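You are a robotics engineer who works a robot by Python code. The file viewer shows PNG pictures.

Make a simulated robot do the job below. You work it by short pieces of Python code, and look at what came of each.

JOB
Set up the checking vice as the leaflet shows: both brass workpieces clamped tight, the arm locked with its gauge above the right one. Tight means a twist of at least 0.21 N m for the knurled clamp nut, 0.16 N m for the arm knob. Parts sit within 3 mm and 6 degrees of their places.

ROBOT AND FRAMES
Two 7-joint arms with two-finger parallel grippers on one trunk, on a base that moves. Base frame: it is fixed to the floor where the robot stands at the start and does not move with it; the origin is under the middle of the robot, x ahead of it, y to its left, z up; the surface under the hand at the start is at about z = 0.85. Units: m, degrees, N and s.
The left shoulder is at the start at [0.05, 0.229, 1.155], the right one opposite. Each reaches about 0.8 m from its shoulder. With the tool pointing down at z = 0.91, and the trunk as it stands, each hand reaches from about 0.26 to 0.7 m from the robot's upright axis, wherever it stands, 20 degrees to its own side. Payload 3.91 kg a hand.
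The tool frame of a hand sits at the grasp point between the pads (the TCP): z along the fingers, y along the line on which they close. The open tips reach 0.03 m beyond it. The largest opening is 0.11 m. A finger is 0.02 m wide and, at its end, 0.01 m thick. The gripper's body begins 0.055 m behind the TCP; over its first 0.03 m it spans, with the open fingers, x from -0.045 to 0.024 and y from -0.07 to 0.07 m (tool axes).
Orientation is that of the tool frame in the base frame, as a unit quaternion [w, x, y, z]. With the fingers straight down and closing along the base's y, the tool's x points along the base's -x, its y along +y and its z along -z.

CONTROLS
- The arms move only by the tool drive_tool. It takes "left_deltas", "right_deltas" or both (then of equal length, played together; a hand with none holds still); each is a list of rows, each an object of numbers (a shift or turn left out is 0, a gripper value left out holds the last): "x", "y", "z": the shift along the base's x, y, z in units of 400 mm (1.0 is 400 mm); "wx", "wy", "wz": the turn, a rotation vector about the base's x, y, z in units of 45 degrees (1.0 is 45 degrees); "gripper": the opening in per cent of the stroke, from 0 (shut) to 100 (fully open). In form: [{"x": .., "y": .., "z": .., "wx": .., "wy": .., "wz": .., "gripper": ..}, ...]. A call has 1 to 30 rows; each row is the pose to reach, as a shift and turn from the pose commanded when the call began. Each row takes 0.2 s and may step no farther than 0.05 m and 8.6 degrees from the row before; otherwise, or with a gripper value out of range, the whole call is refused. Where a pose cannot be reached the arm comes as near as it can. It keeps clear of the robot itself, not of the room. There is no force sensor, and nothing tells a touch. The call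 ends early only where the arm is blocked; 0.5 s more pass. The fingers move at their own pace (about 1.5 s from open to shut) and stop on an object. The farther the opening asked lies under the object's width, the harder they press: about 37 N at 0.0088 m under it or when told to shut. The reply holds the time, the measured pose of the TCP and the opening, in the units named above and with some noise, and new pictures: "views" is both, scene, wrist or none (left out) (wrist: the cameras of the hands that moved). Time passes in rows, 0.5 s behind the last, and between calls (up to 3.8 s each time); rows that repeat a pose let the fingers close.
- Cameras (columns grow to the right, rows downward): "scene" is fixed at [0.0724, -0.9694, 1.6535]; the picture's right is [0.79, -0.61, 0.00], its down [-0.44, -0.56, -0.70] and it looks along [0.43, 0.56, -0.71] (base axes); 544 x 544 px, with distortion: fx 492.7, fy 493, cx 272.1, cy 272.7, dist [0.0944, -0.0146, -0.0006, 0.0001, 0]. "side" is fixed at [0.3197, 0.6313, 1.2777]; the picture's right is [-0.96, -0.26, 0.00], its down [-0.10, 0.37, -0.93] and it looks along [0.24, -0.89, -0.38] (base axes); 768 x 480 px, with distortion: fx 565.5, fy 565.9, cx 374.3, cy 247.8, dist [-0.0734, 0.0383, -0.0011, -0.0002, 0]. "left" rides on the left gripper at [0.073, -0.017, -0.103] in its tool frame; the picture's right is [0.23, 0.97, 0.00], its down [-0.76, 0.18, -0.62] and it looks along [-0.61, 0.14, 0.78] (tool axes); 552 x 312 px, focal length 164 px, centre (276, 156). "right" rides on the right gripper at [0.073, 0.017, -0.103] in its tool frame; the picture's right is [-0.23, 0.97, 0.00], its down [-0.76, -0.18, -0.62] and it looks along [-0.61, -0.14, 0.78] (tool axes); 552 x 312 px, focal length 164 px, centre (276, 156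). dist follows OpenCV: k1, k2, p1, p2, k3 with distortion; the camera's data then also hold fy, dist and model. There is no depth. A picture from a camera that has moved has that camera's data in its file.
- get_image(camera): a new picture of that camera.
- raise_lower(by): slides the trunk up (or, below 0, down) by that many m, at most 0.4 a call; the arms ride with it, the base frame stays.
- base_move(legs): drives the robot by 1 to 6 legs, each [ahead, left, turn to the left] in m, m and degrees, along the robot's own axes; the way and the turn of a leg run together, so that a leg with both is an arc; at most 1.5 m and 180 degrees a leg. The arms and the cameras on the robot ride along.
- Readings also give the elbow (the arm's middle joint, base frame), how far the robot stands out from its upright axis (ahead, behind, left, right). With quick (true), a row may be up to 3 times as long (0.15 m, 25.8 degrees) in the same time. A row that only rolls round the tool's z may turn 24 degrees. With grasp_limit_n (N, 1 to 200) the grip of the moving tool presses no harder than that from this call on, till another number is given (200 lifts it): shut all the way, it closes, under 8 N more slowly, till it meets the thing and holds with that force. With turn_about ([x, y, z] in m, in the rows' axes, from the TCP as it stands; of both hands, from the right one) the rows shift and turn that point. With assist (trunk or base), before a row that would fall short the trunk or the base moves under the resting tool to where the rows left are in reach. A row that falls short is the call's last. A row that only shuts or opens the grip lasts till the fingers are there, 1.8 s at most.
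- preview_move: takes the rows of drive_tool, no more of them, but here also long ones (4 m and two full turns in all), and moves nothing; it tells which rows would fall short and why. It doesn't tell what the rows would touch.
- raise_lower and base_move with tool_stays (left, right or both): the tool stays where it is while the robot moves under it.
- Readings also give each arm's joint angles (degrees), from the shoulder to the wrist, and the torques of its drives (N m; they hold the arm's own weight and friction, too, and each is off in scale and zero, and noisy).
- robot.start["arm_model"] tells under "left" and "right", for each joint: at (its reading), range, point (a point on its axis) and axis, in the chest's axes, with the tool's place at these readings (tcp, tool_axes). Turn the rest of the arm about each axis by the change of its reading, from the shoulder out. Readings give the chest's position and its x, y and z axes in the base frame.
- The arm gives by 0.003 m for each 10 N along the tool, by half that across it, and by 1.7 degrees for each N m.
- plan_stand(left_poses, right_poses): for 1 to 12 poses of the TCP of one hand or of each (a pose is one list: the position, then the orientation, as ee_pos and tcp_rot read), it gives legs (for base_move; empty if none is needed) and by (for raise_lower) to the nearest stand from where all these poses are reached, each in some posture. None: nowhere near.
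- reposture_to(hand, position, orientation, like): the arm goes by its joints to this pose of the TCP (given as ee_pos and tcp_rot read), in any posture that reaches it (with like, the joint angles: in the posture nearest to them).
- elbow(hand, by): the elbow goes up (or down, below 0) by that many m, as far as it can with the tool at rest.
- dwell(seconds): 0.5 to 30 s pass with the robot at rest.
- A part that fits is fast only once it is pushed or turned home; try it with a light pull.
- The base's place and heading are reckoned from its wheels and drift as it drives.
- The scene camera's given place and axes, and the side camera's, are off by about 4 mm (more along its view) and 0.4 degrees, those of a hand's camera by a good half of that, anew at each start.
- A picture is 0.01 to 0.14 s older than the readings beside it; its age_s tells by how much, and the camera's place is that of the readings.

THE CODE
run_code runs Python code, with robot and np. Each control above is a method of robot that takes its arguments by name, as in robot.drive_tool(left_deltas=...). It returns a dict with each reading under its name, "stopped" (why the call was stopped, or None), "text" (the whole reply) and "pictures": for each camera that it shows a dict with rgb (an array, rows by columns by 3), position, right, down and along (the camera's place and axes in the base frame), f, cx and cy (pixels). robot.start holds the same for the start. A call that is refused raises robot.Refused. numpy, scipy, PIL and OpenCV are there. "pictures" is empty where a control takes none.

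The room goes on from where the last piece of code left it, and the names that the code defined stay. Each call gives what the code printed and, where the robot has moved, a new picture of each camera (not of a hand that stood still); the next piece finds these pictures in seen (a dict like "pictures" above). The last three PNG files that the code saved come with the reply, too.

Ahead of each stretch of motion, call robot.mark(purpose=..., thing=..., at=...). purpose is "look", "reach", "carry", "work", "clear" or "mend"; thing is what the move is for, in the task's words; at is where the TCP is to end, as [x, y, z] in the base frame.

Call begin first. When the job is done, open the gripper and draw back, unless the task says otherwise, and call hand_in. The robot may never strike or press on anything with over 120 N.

Request:
begin()

```text
The code runs in /workdir/runs/start0.
clock: 0.0
left_ee_pos: [0.4174, -0.0175, 1.2242]
left_tcp_rot: [0.0, 0.0, 1.0, 0.0]
left_grip_width: 0.11
left_joint angles: [122.5, 7.5, -85.8, 73.8, 119.6, -105.9, 71.9]
left_joint torques: [13.11, 2.23, 4.57, -3.28, 0.36, 0.06, 0.01]
left_elbow: [0.3106, 0.2507, 1.324]
right_ee_pos: [0.2799, -0.3894, 1.2096]
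right_tcp_rot: [0.0, 0.0, 1.0, 0.0]
right_grip_width: 0.1099
right_joint angles: [18.0, 115.2, 14.6, 112.5, 127.1, -108.8, 28.0]
right_joint torques: [3.99, 8.69, 4.98, -3.13, 0.03, -0.03, -0.04]
right_elbow: [0.0238, -0.5084, 1.2869]
trunk travel left (down, up): [-0.375, 0.128]
robot x, y, heading: [-0.0007, 0.0037, -0.1]
stands out: [0.461, 0.295, 0.311, 0.579]
chest position: [0.0, 0.0011, 1.1546]
chest axes: [[1.0, 0.0, 0.0], [0.0, 1.0, 0.0], [0.0, 0.0, 1.0]]
at 0 s; pictures: scene, right, left, side
```

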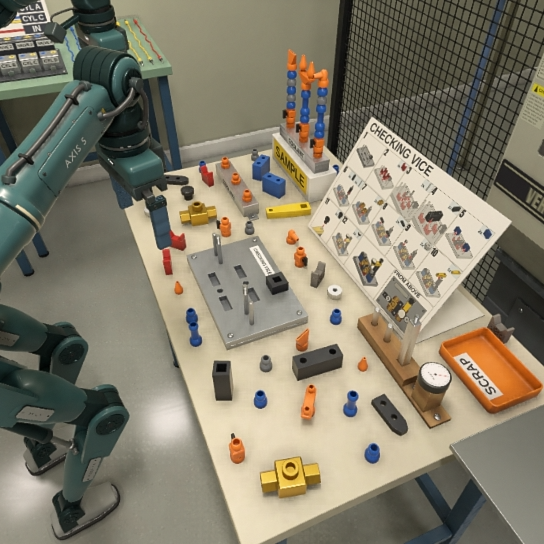

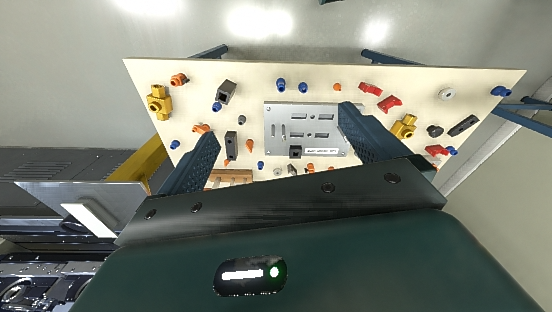

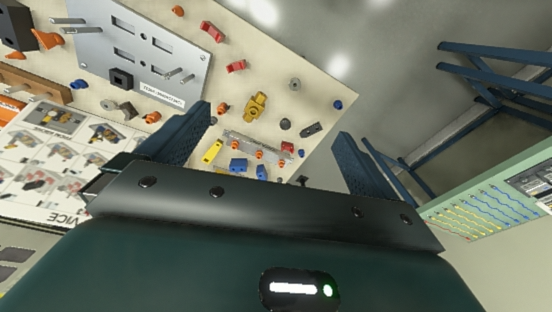

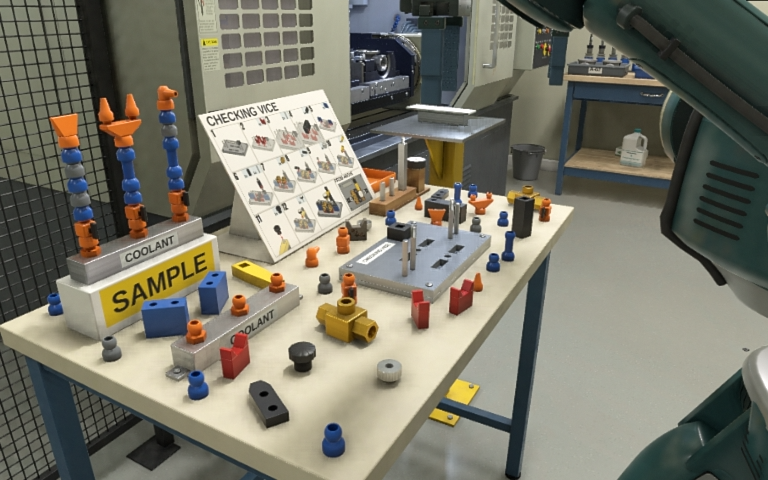

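```python
import numpy as np, cv2
from PIL import Image
print(robot.start.keys())
for k,v in robot.start['pictures'].items():
    print(k, {a:(b if a!='rgb' else b.shape) for a,b in v.items()})
print(robot.start['arm_model'])
def crop(img,x0,y0,x1,y1,s,name):
    im=Image.fromarray(img[y0:y1,x0:x1]).resize((int((x1-x0)*s),int((y1-y0)*s)),Image.LANCZOS)
    im.save(name); return im
P=robot.start['pictures']
crop(P['scene']['rgb'],300,105,520,345,5,'a.png')
crop(P['side']['rgb'],190,80,390,270,6,'b.png')
print([m for m in dir(robot) if not m.startswith('_')])
```

```text
dict_keys(['stopped', 'text', 'clock', 'left_ee_pos', 'left_tcp_rot', 'left_grip_width', 'left_joint angles', 'left_joint torques', 'left_elbow', 'right_ee_pos', 'right_tcp_rot', 'right_grip_width', 'right_joint angles', 'right_joint torques', 'right_elbow', 'trunk travel left (down, up)', 'robot x, y, heading', 'stands out', 'chest position', 'chest axes', 'pictures', 'arm_model'])
scene {'position': array([ 0.0724, -0.9694,  1.6535]), 'right': array([ 0.7891, -0.6142,  0.    ]), 'down': array([-0.4363, -0.5606, -0.7038]), 'along': array([ 0.4323,  0.5554, -0.7104]), 'f': 492.7, 'cx': 272.1, 'cy': 272.7, 'fy': 493.0, 'dist': array([ 0.0944, -0.0146, -0.0006,  0.0001,  0.    ]), 'model': 'radial', 'age_s': 0.088, 'rgb': (544, 544, 3)}
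right {'position': array([ 0.2079, -0.3737,  1.3136]), 'right': array([2.273e-01, 9.738e-01, 7.000e-04]), 'down': array([ 0.7612, -0.1781,  0.6236]), 'along': array([ 0.6074, -0.1412, -0.7817]), 'f': 164.0, 'cx': 276.0, 'cy': 156.0, 'age_s': 0.086, 'rgb': (312, 552, 3)}
left {'position': array([ 0.3405, -0.0339,  1.3286]), 'right': array([-0.2284,  0.9736, -0.002 ]), 'down': array([0.7612, 0.1799, 0.623 ]), 'along': array([ 0.6069,  0.1408, -0.7822]), 'f': 164.0, 'cx': 276.0, 'cy': 156.0, 'age_s': 0.085, 'rgb': (312, 552, 3)}
side {'position': array([0.3197, 0.6313, 1.2777]), 'right': array([-0.9649, -0.2626,  0.    ]), 'down': array([-0.0996,  0.3661, -0.9252]), 'along': array([ 0.243 , -0.8928, -0.3794]), 'f': 565.5, 'cx': 374.3, 'cy': 247.8, 'fy': 565.9, 'dist': array([-0.0734,  0.0383, -0.0011, -0.0002,  0.    ]), 'model': 'radial', 'age_s': 0.117, 'rgb': (480, 768, 3)}
{'left': {'at': [122.51, 7.5, -85.81, 73.84, 119.62, -105.91, 71.87], 'range': [[-66.0, 170.0], [-23.0, 147.0], [-147.0, 147.0], [2.0, 144.0], [-164.0, 164.0], [-115.0, 115.0], [-172.0, 172.0]], 'point': [[0.05, 0.1646, 0.0], [0.05, 0.229, 0.0], [0.1278, 0.2411, 0.0496], [0.3106, 0.2497, 0.1678], [0.3551, 0.17, 0.2037], [0.4163, -0.0164, 0.2598], [0.4164, -0.0164, 0.2048]], 'axis': [[0.0, -1.0, 0.0], [-0.5375, 0.0, 0.8433], [-0.8361, -0.1305, -0.5329], [0.5441, -0.0725, -0.8359], [-0.3003, 0.9134, -0.2747], [-0.95, -0.3123, -0.0001], [-0.0003, 0.0005, 1.0]], 'slides': [False, False, False, False, False, False, False], 'tcp': [0.4164, -0.0165, 0.0698], 'tool_axes': [[-1.0, -0.0012, -0.0003], [-0.0012, 1.0, -0.0005], [0.0003, -0.0005, -1.0]]}, 'right': {'at': [18.03, 115.19, 14.58, 112.5, 127.13, -108.77, 27.99], 'range': [[-66.0, 170.0], [-23.0, 147.0], [-147.0, 147.0], [2.0, 144.0], [-164.0, 164.0], [-115.0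, 115.0], [-172.0, 172.0]], 'point': [[0.05, -0.1646, 0.0], [0.05, -0.229, 0.0], [0.0378, -0.3132, 0.0376], [0.0262, -0.5074, 0.1358], [0.1104, -0.4805, 0.1781], [0.2809, -0.3897, 0.2438], [0.2809, -0.3897, 0.1888]], 'axis': [[0.0, -1.0, 0.0], [-0.9509, 0.0, -0.3094], [-0.1317, -0.9049, 0.4048], [-0.5104, 0.4119, 0.7549], [0.8355, 0.4452, 0.322], [0.4703, -0.8825, -0.0001], [0.0001, 0.0002, -1.0]], 'slides': [False, False, False, False, False, False, False], 'tcp': [0.2809, -0.3897, 0.0538], 'tool_axes': [[-1.0, -0.0011, -0.0001], [-0.0011, 1.0, 0.0002], [0.0001, 0.0002, -1.0]]}}
['Refused', 'start']
at 0 s; pictures: a.png, b.png
```

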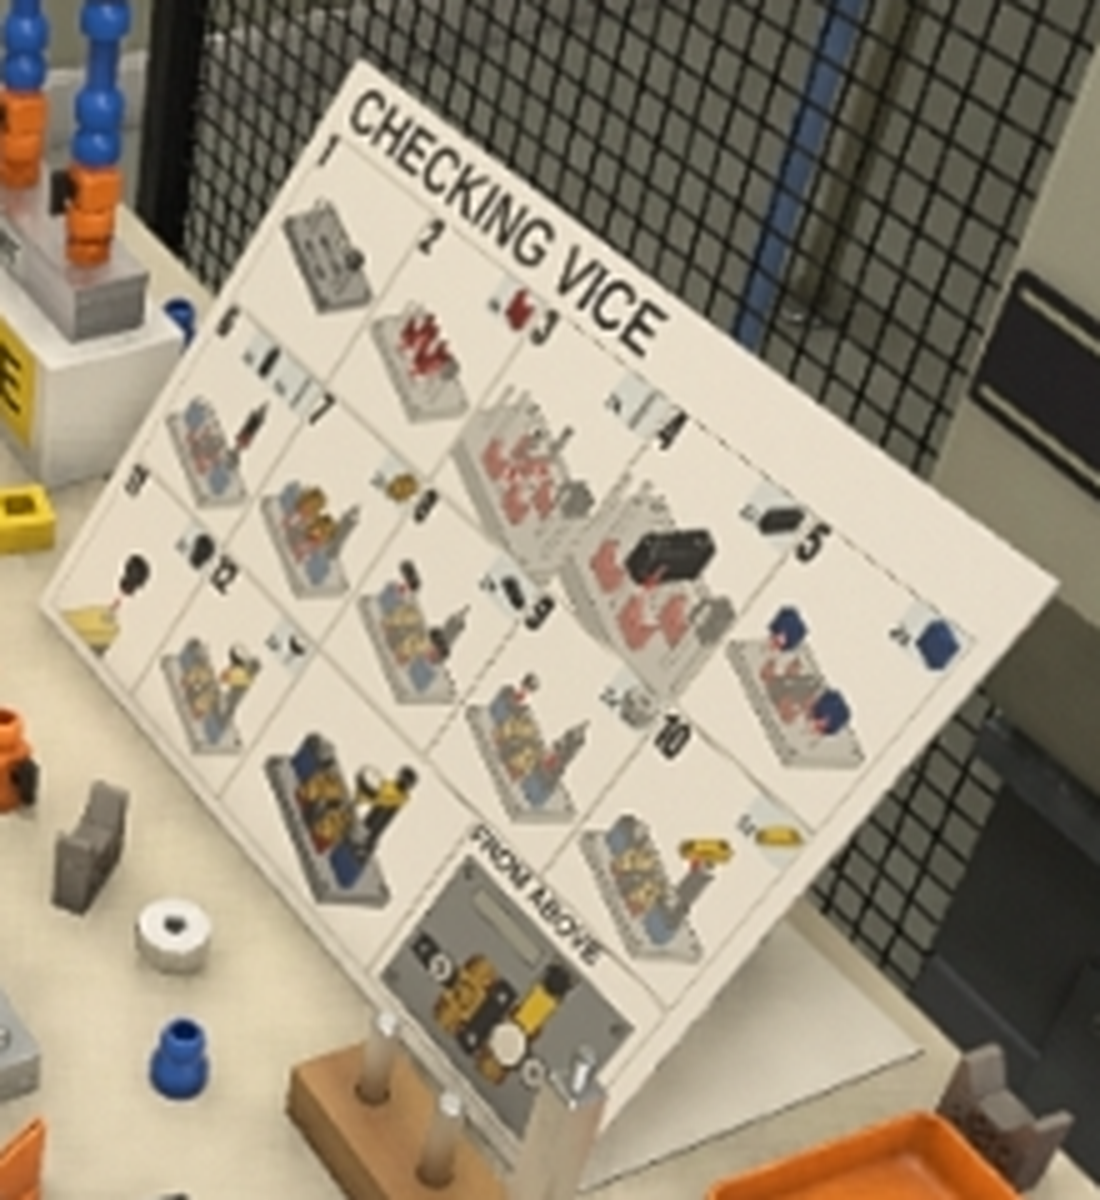

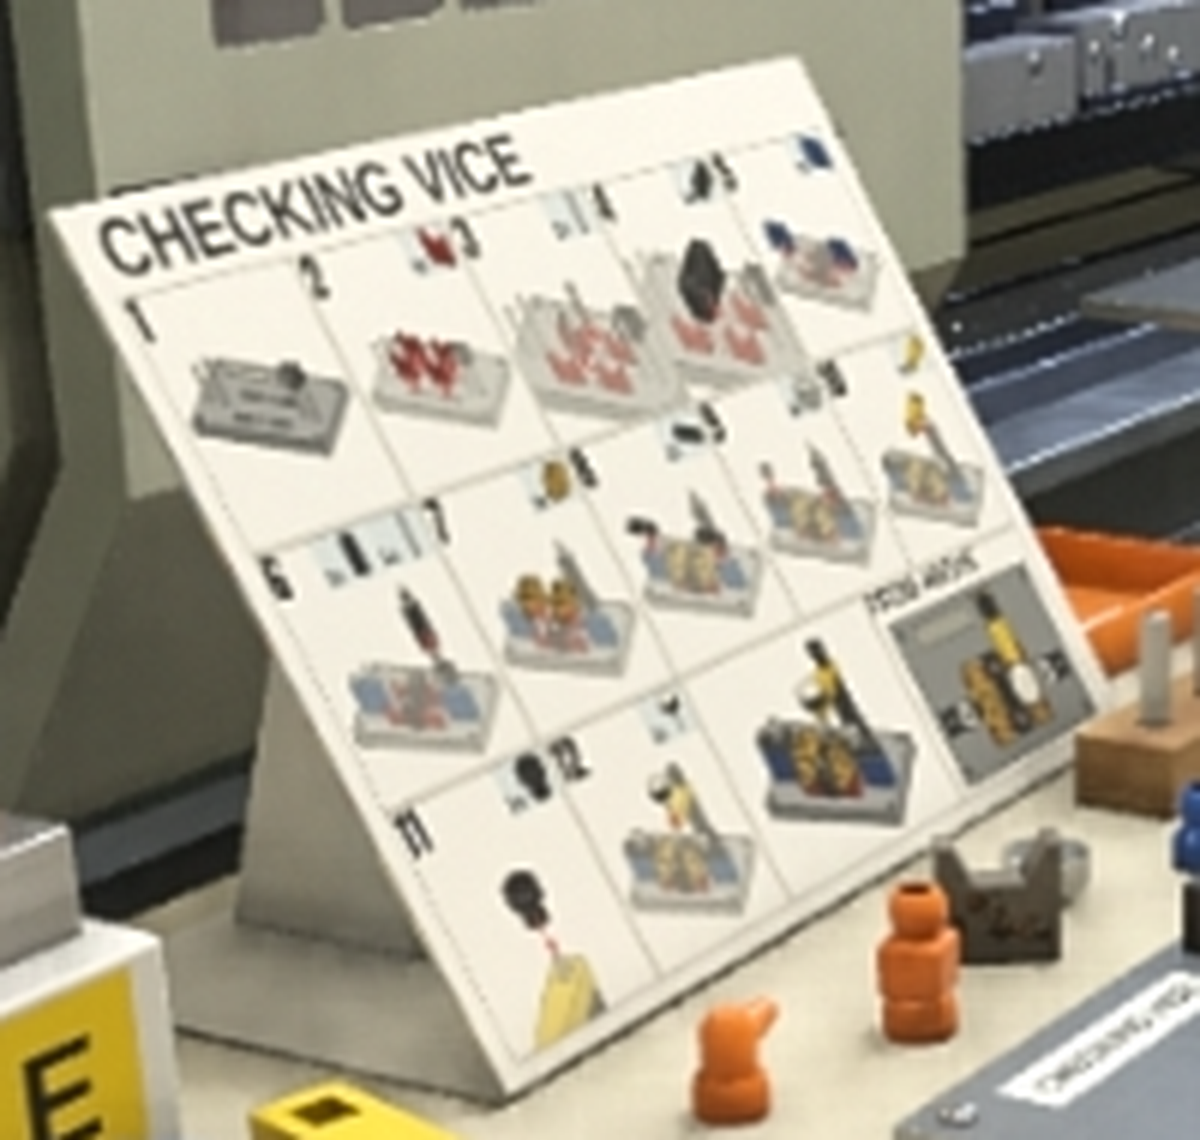

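```python
def grab(cam,n=8):
    ims=[];
    for i in range(n):
        r=robot.get_image(camera=cam)
        p=r['pictures'][cam]
        ims.append(p['rgb'].astype(np.float32))
    p=dict(p); p['rgb']=np.clip(np.mean(ims,0)+0.5,0,255).astype(np.uint8); p['f32']=np.mean(ims,0)
    return p
r=robot.get_image(camera='scene'); print(r['text'], r.keys())
S0=grab('scene',10); D0=grab('side',10); L0=grab('left',6); R0=grab('right',6)
crop(S0['rgb'],130,130,350,350,5,'a.png')
crop(S0['rgb'],180,290,470,520,4,'b.png')
crop(D0['rgb'],120,130,580,470,3,'c.png')
print(robot.get_image(camera='scene')['text'])
```

```text
taken dict_keys(['stopped', 'text', 'taken', 'pictures'])
taken
at 0 s; pictures: a.png, b.png, c.png
```

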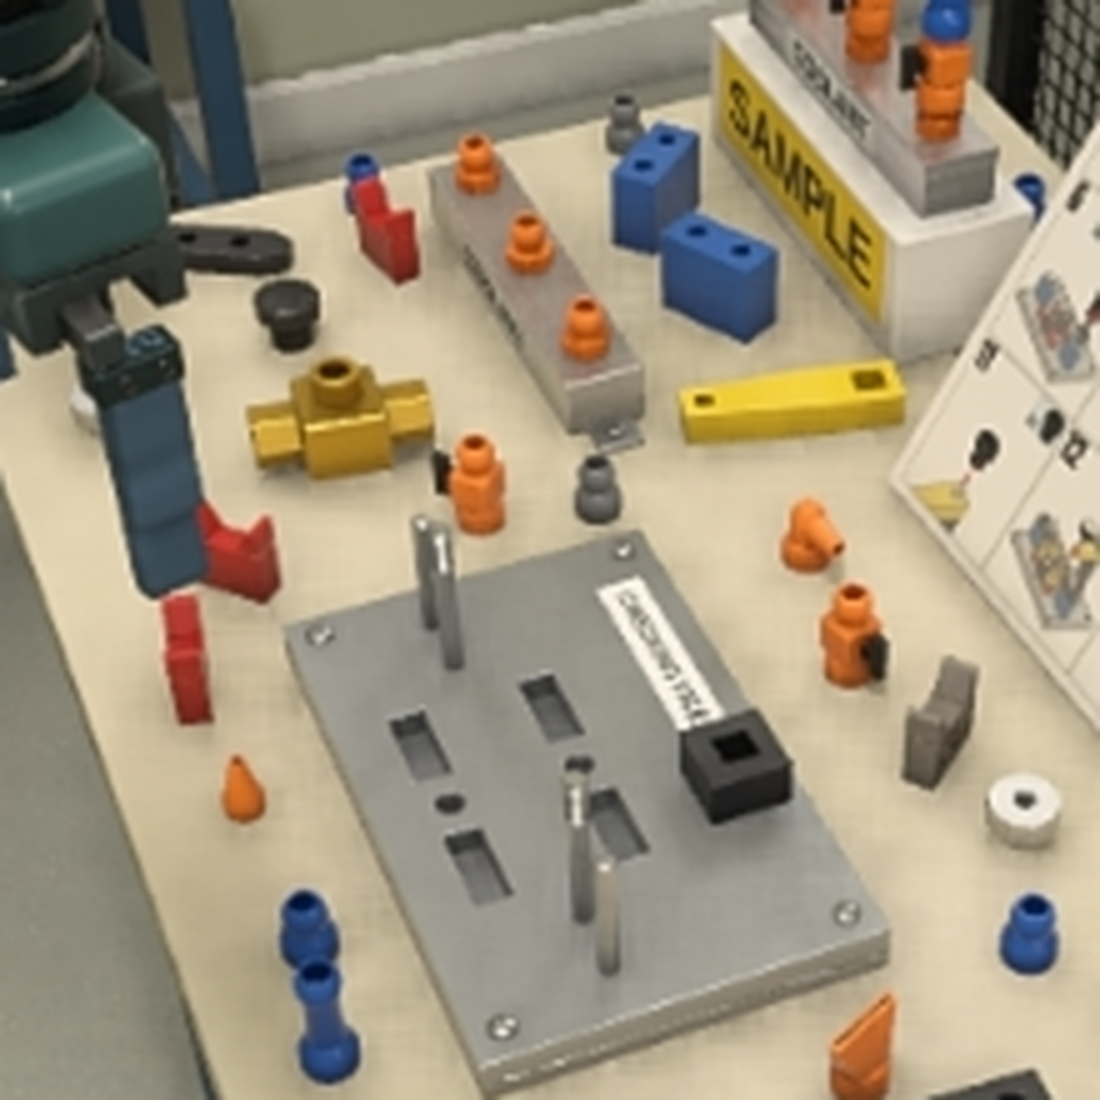

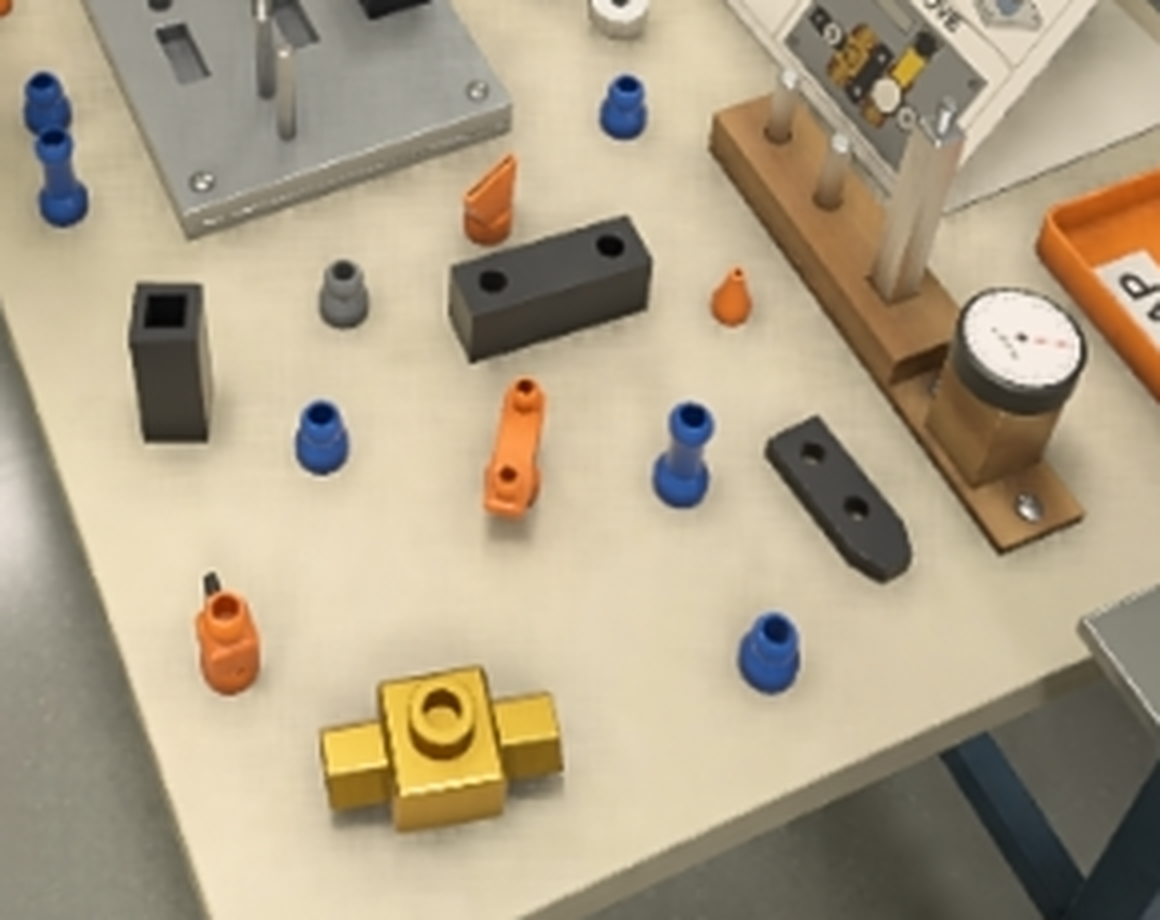

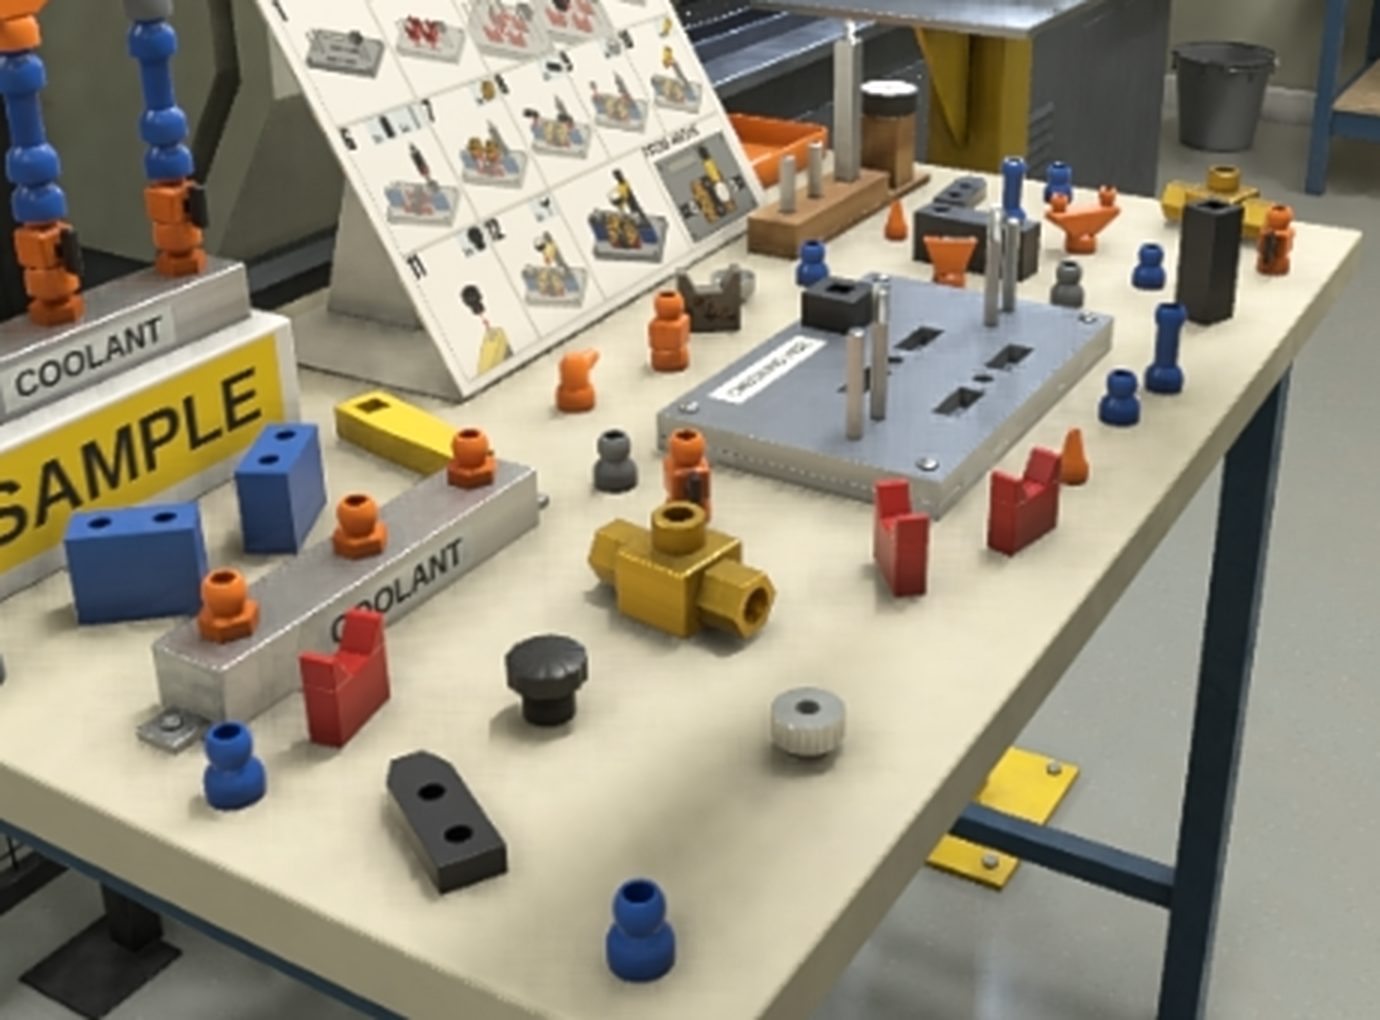

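```python
crop(R0['rgb'],115,45,335,200,6,'a.png')
crop(R0['rgb'],320,50,540,190,6,'b.png')
crop(L0['rgb'],0,0,370,240,4,'c.png')
```

```text
at 0 s; pictures: a.png, b.png, c.png
```

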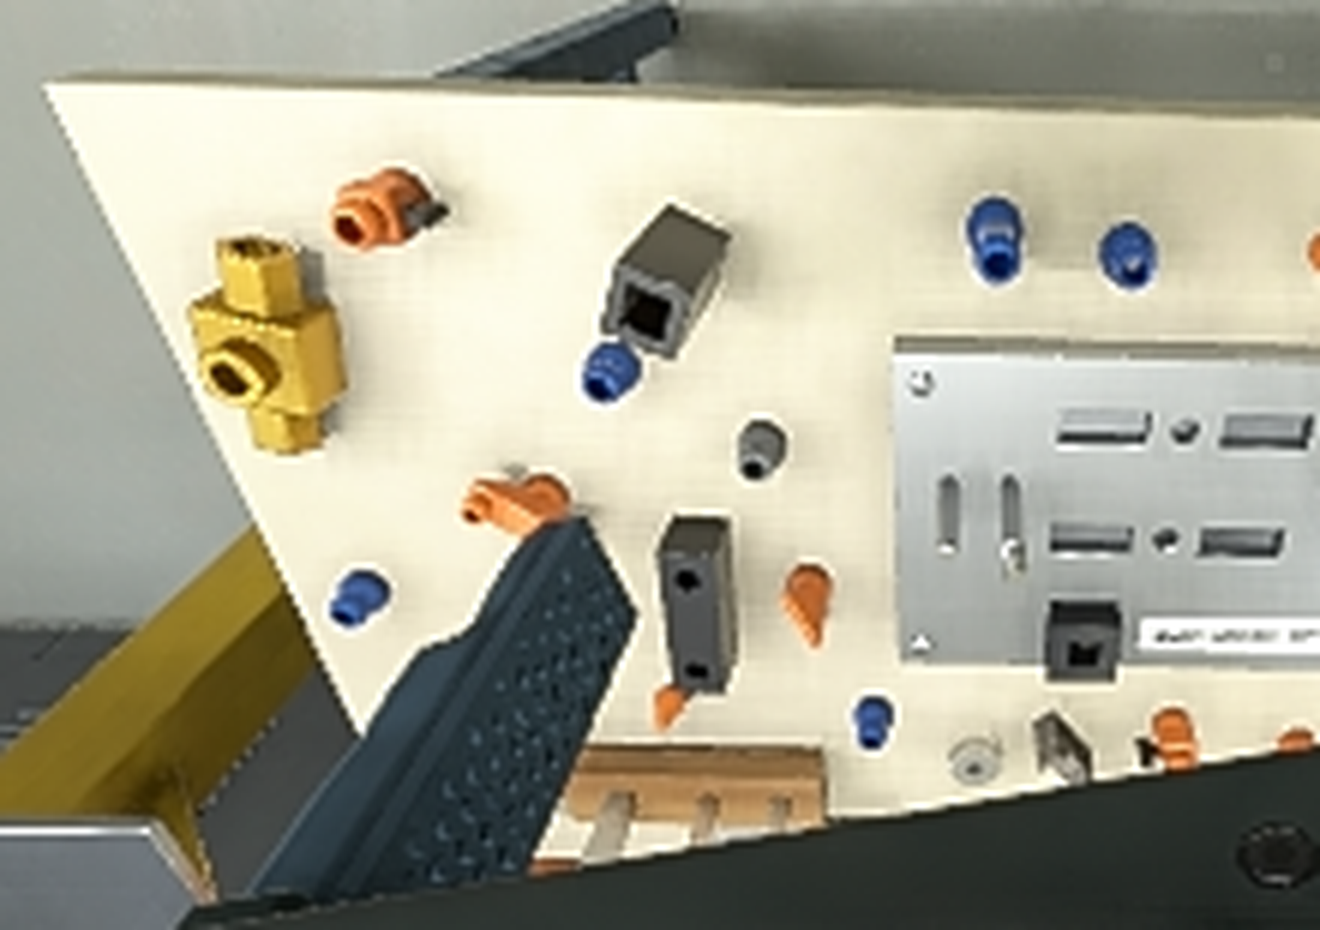

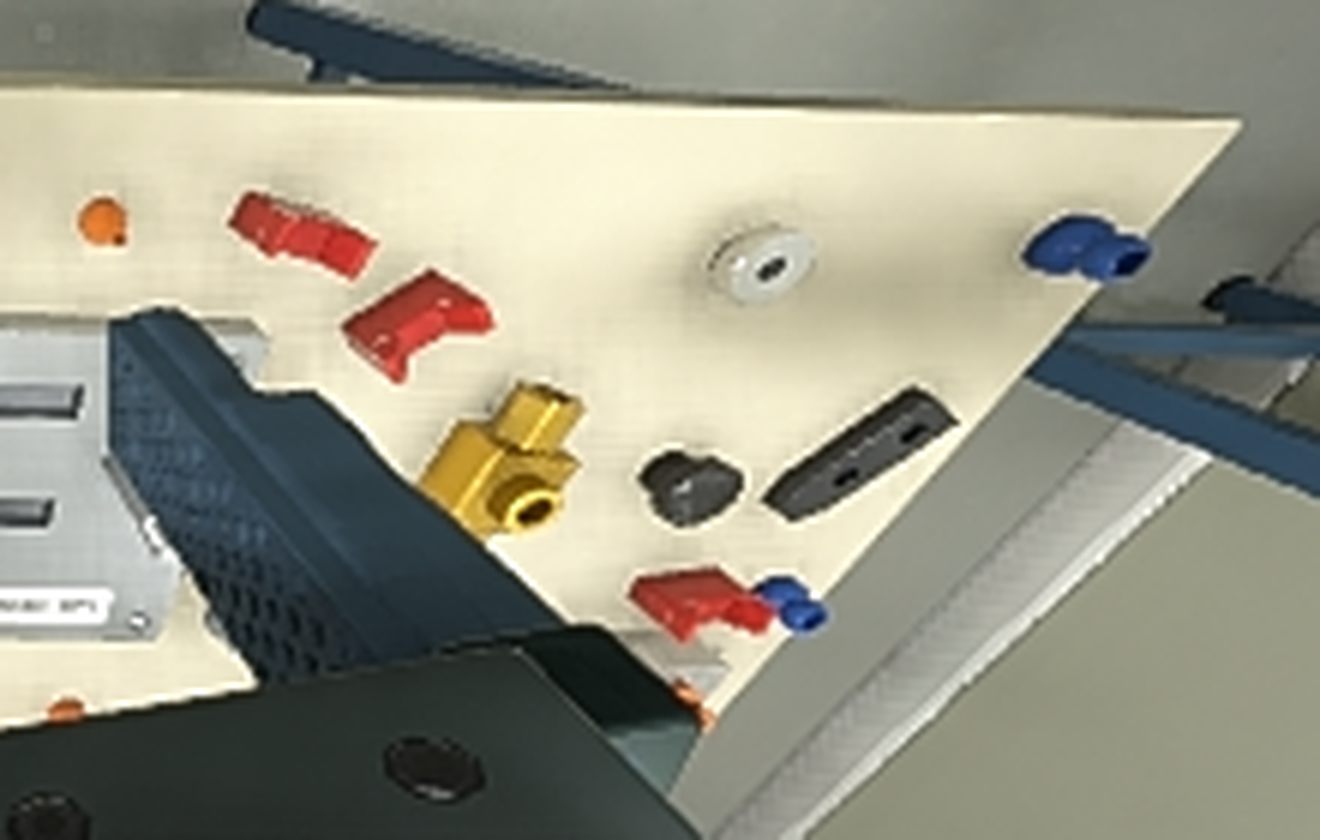

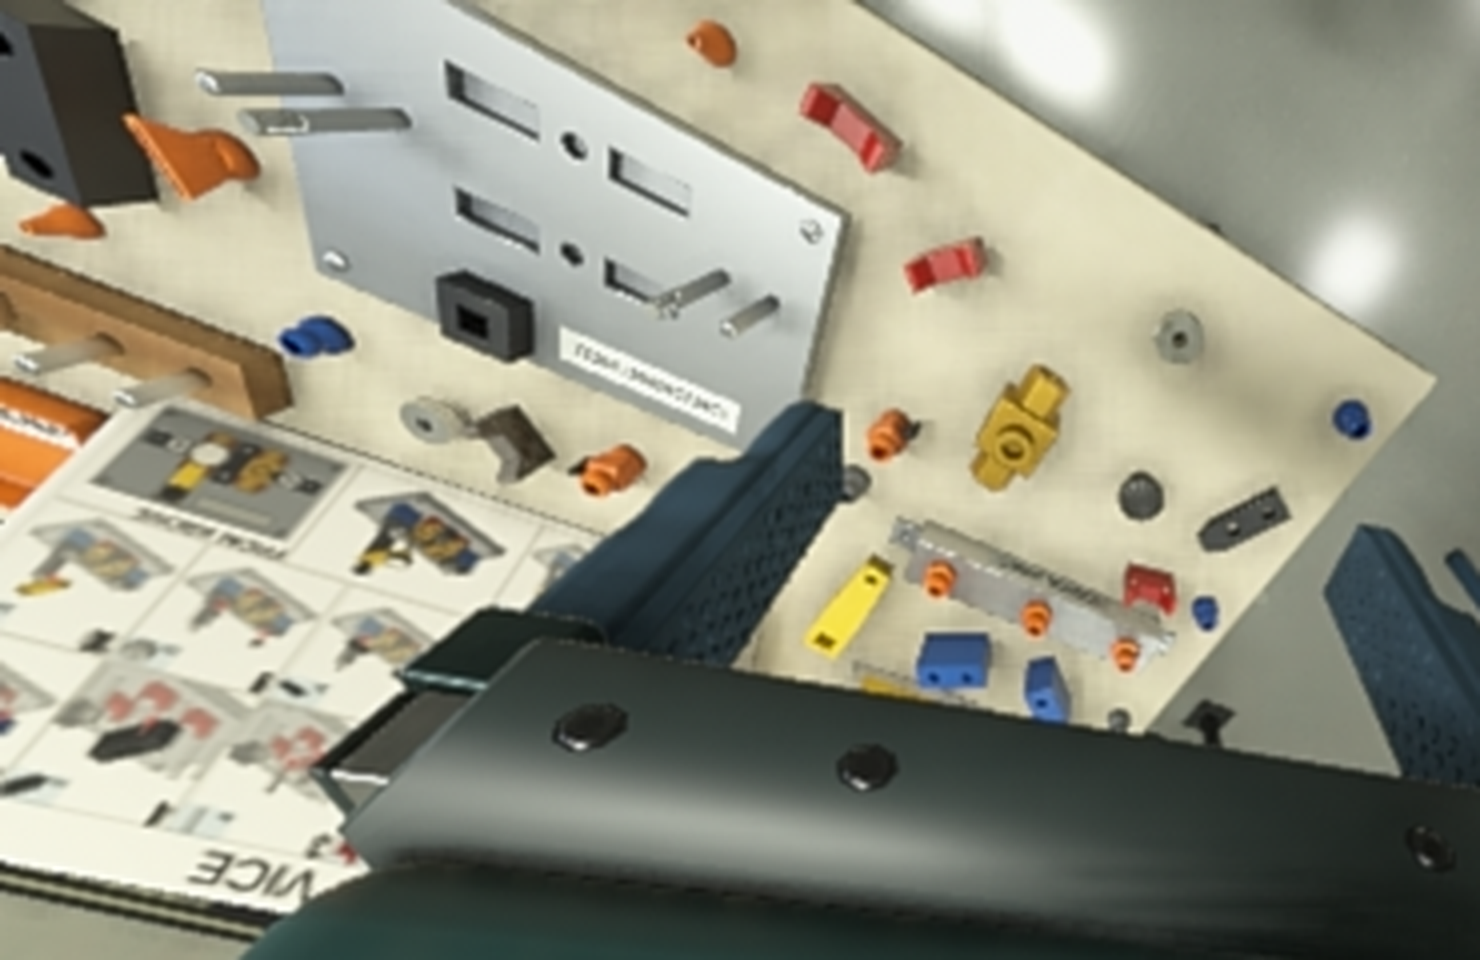

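```python
from scipy.spatial.transform import Rotation as Rot
from scipy.optimize import least_squares
def camR(c):
    R=np.array([c['right'],c['down'],c['along']],float)
    u,s,vt=np.linalg.svd(R); return u@vt
def camK(c): return np.array([[c['f'],0,c['cx']],[0,c.get('fy',c['f']),c['cy']],[0,0,1.]])
def camD(c): return np.array(c.get('dist',np.zeros(5)),float)
def proj(c,X):
    X=np.asarray(X,float); sh=X.shape[:-1]
    p=(X.reshape(-1,3)-np.asarray(c['position']))@camR(c).T
    x=p[:,0]/p[:,2]; y=p[:,1]/p[:,2]
    k1,k2,p1,p2,k3=camD(c); r2=x*x+y*y; rad=1+k1*r2+k2*r2*r2+k3*r2**3
    xd=x*rad+2*p1*x*y+p2*(r2+2*x*x); yd=y*rad+p1*(r2+2*y*y)+2*p2*x*y
    return np.stack([c['f']*xd+c['cx'],c.get('fy',c['f'])*yd+c['cy']],-1).reshape(sh+(2,))
def ray(c,uv):
    uv=np.asarray(uv,float).reshape(-1,1,2)
    n=cv2.undistortPoints(uv,camK(c),camD(c)).reshape(-1,2)
    d=np.c_[n,np.ones(len(n))]@camR(c)
    d/=np.linalg.norm(d,axis=1,keepdims=True)
    return d[0] if len(d)==1 else d
def onz(c,uv,z):
    d=ray(c,uv); o=np.asarray(c['position'])
    return o+d*((z-o[2])/d[...,2])[...,None] if d.ndim>1 else o+d*(z-o[2])/d[2]
def tri(obs):
    A=np.zeros((3,3));b=np.zeros(3)
    for c,uv in obs:
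        d=ray(c,uv); M=np.eye(3)-np.outer(d,d); A+=M; b+=M@np.asarray(c['position'])
    X=np.linalg.solve(A,b)
    return X,[np.round(proj(c,X)-np.asarray(uv),1).tolist() for c,uv in obs]
np.set_printoptions(precision=4,suppress=True,linewidth=160)
def cp(x0,y0,s): return lambda u,v:(x0+(u+0.5)/s-0.5,y0+(v+0.5)/s-0.5)
a=cp(300,105,5); b=cp(190,80,6)
TL=tri([(S0,a(358,62)),(D0,b(50,208))]); TR=tri([(S0,a(1058,580)),(D0,b(797,57))]); BL=tri([(S0,a(40,602)),(D0,b(505,1098))])
print(TL,TR,BL,sep='\n')
TLp,TRp,BLp=TL[0],TR[0],BL[0]
def rect(c,o,ex,ey,W,H,key='rgb',interp=cv2.INTER_CUBIC):
    u,v=np.meshgrid((np.arange(W)+.5)/W,(np.arange(H)+.5)/H)
    X=o+u[...,None]*ex+v[...,None]*ey
    m=proj(c,X).astype(np.float32)
    return cv2.remap(c[key],m[...,0],m[...,1],interp)
W=1500;H=int(W*np.linalg.norm(BLp-TLp)/np.linalg.norm(TRp-TLp)); print(W,H)
Image.fromarray(rect(S0,TLp,TRp-TLp,BLp-TLp,W,H,interp=cv2.INTER_LANCZOS4)).save('a.png')
Image.fromarray(rect(D0,TLp,TRp-TLp,BLp-TLp,W,H,interp=cv2.INTER_LANCZOS4)).save('b.png')
```

```text
(array([ 0.895 , -0.2817,  1.1078]), [[1.5, -4.4], [3.1, 4.6]])
(array([ 0.8067, -0.6929,  1.1114]), [[1.9, -3.2], [1.5, 2.1]])
(array([ 0.7502, -0.2537,  0.8457]), [[1.7, -2.5], [3.0, 2.7]])
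1500 1072
at 0 s; pictures: a.png, b.png
```

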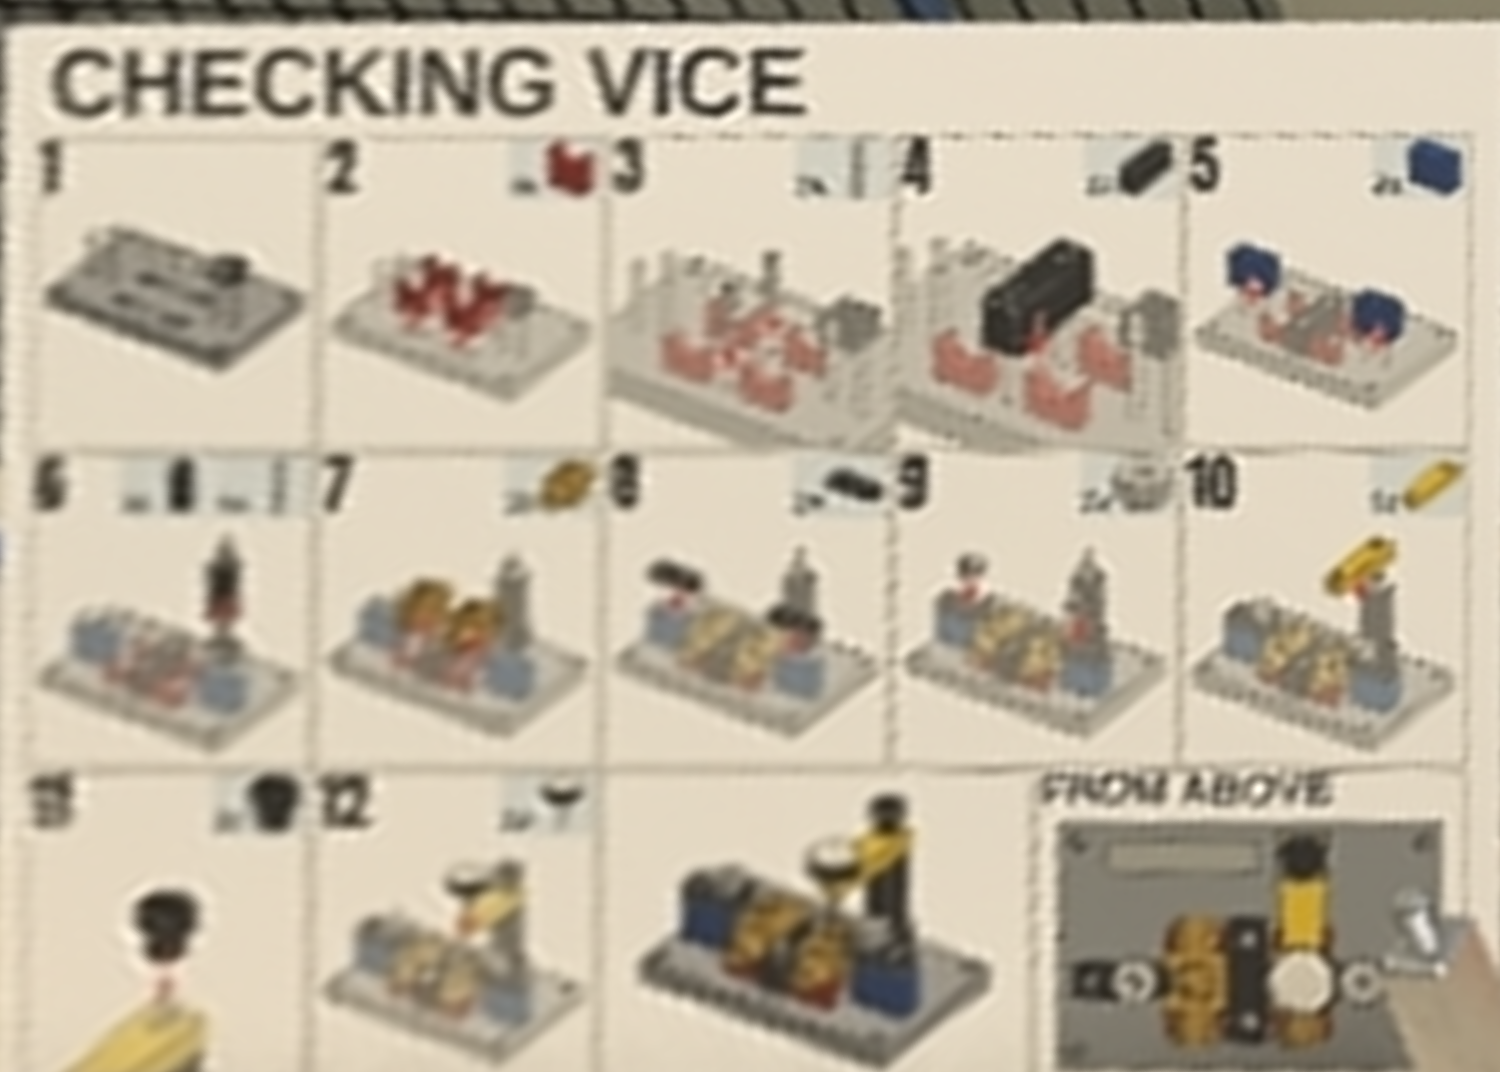

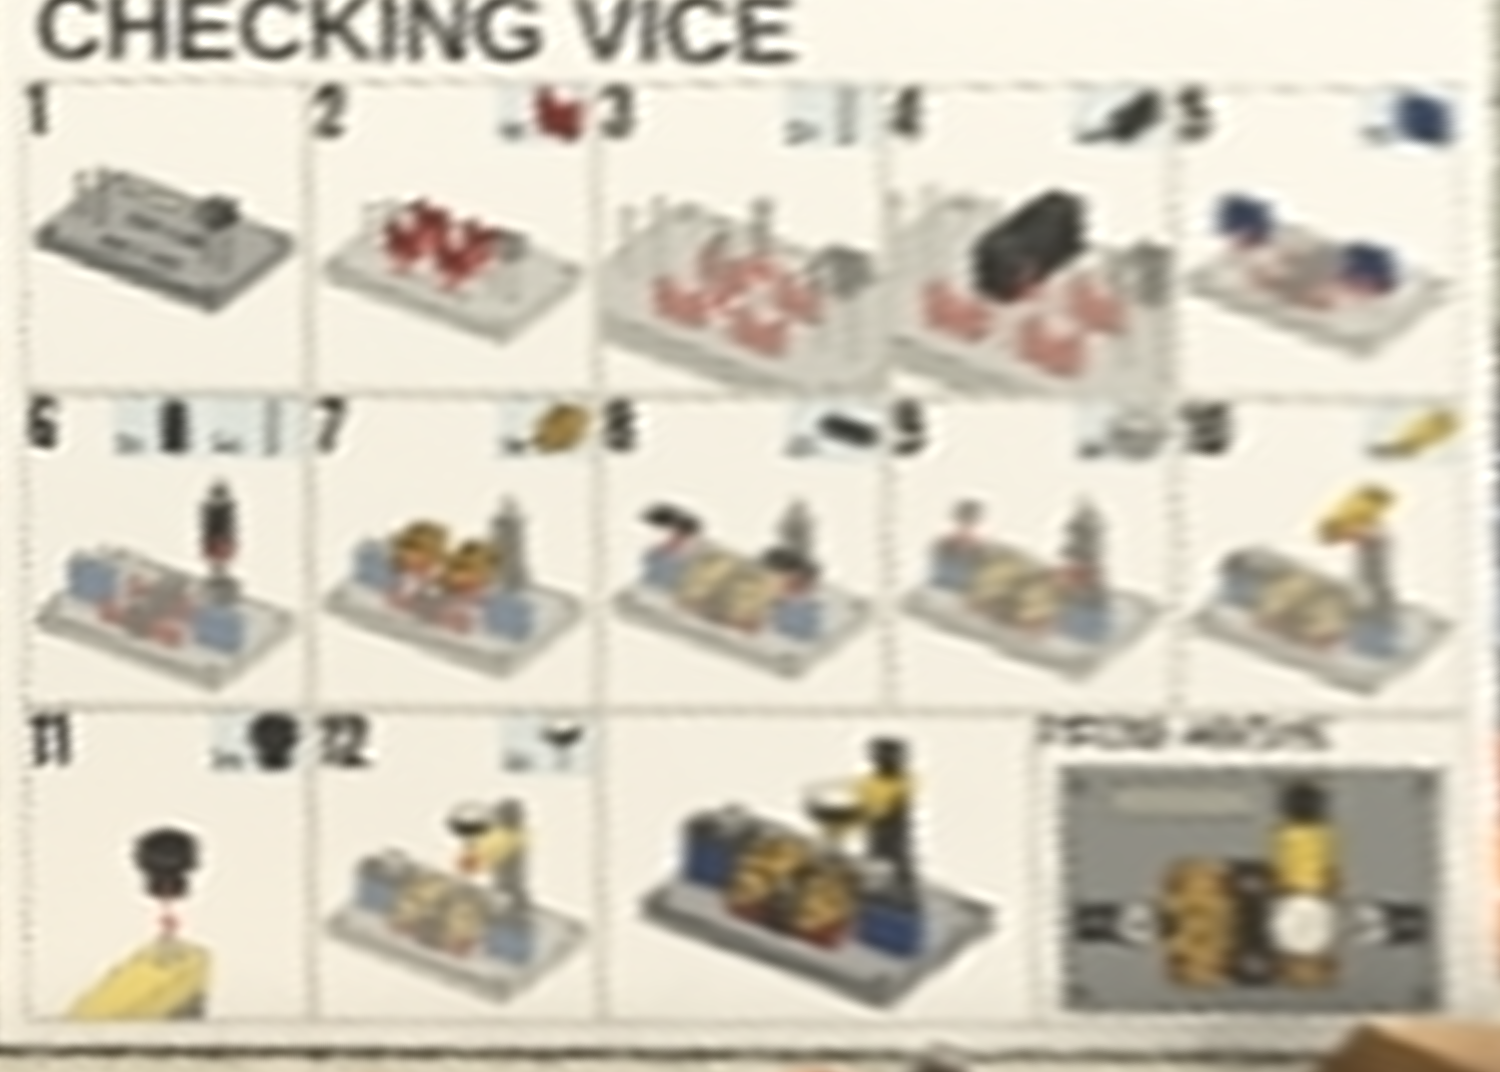

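```python
def multi(items,name,H=None):
    ims=[Image.fromarray(img[y0:y1,x0:x1]).resize((int((x1-x0)*s),int((y1-y0)*s)),Image.BICUBIC) for img,x0,y0,x1,y1,s in items]
    W=sum(i.width for i in ims);H=max(i.height for i in ims)
    o=Image.new('RGB',(W,H)); x=0
    for i in ims: o.paste(i,(x,0)); x+=i.width
    o.save(name)
multi([(S0['rgb'],300,250,345,305,10),(S0['rgb'],475,300,530,355,10),(D0['rgb'],335,205,380,250,10)],'a.png')
crop(S0['rgb'],400,250,544,544,4,'b.png')
crop(D0['rgb'],0,60,300,400,4,'c.png')
```

```text
at 0 s; pictures: a.png, b.png, c.png
```

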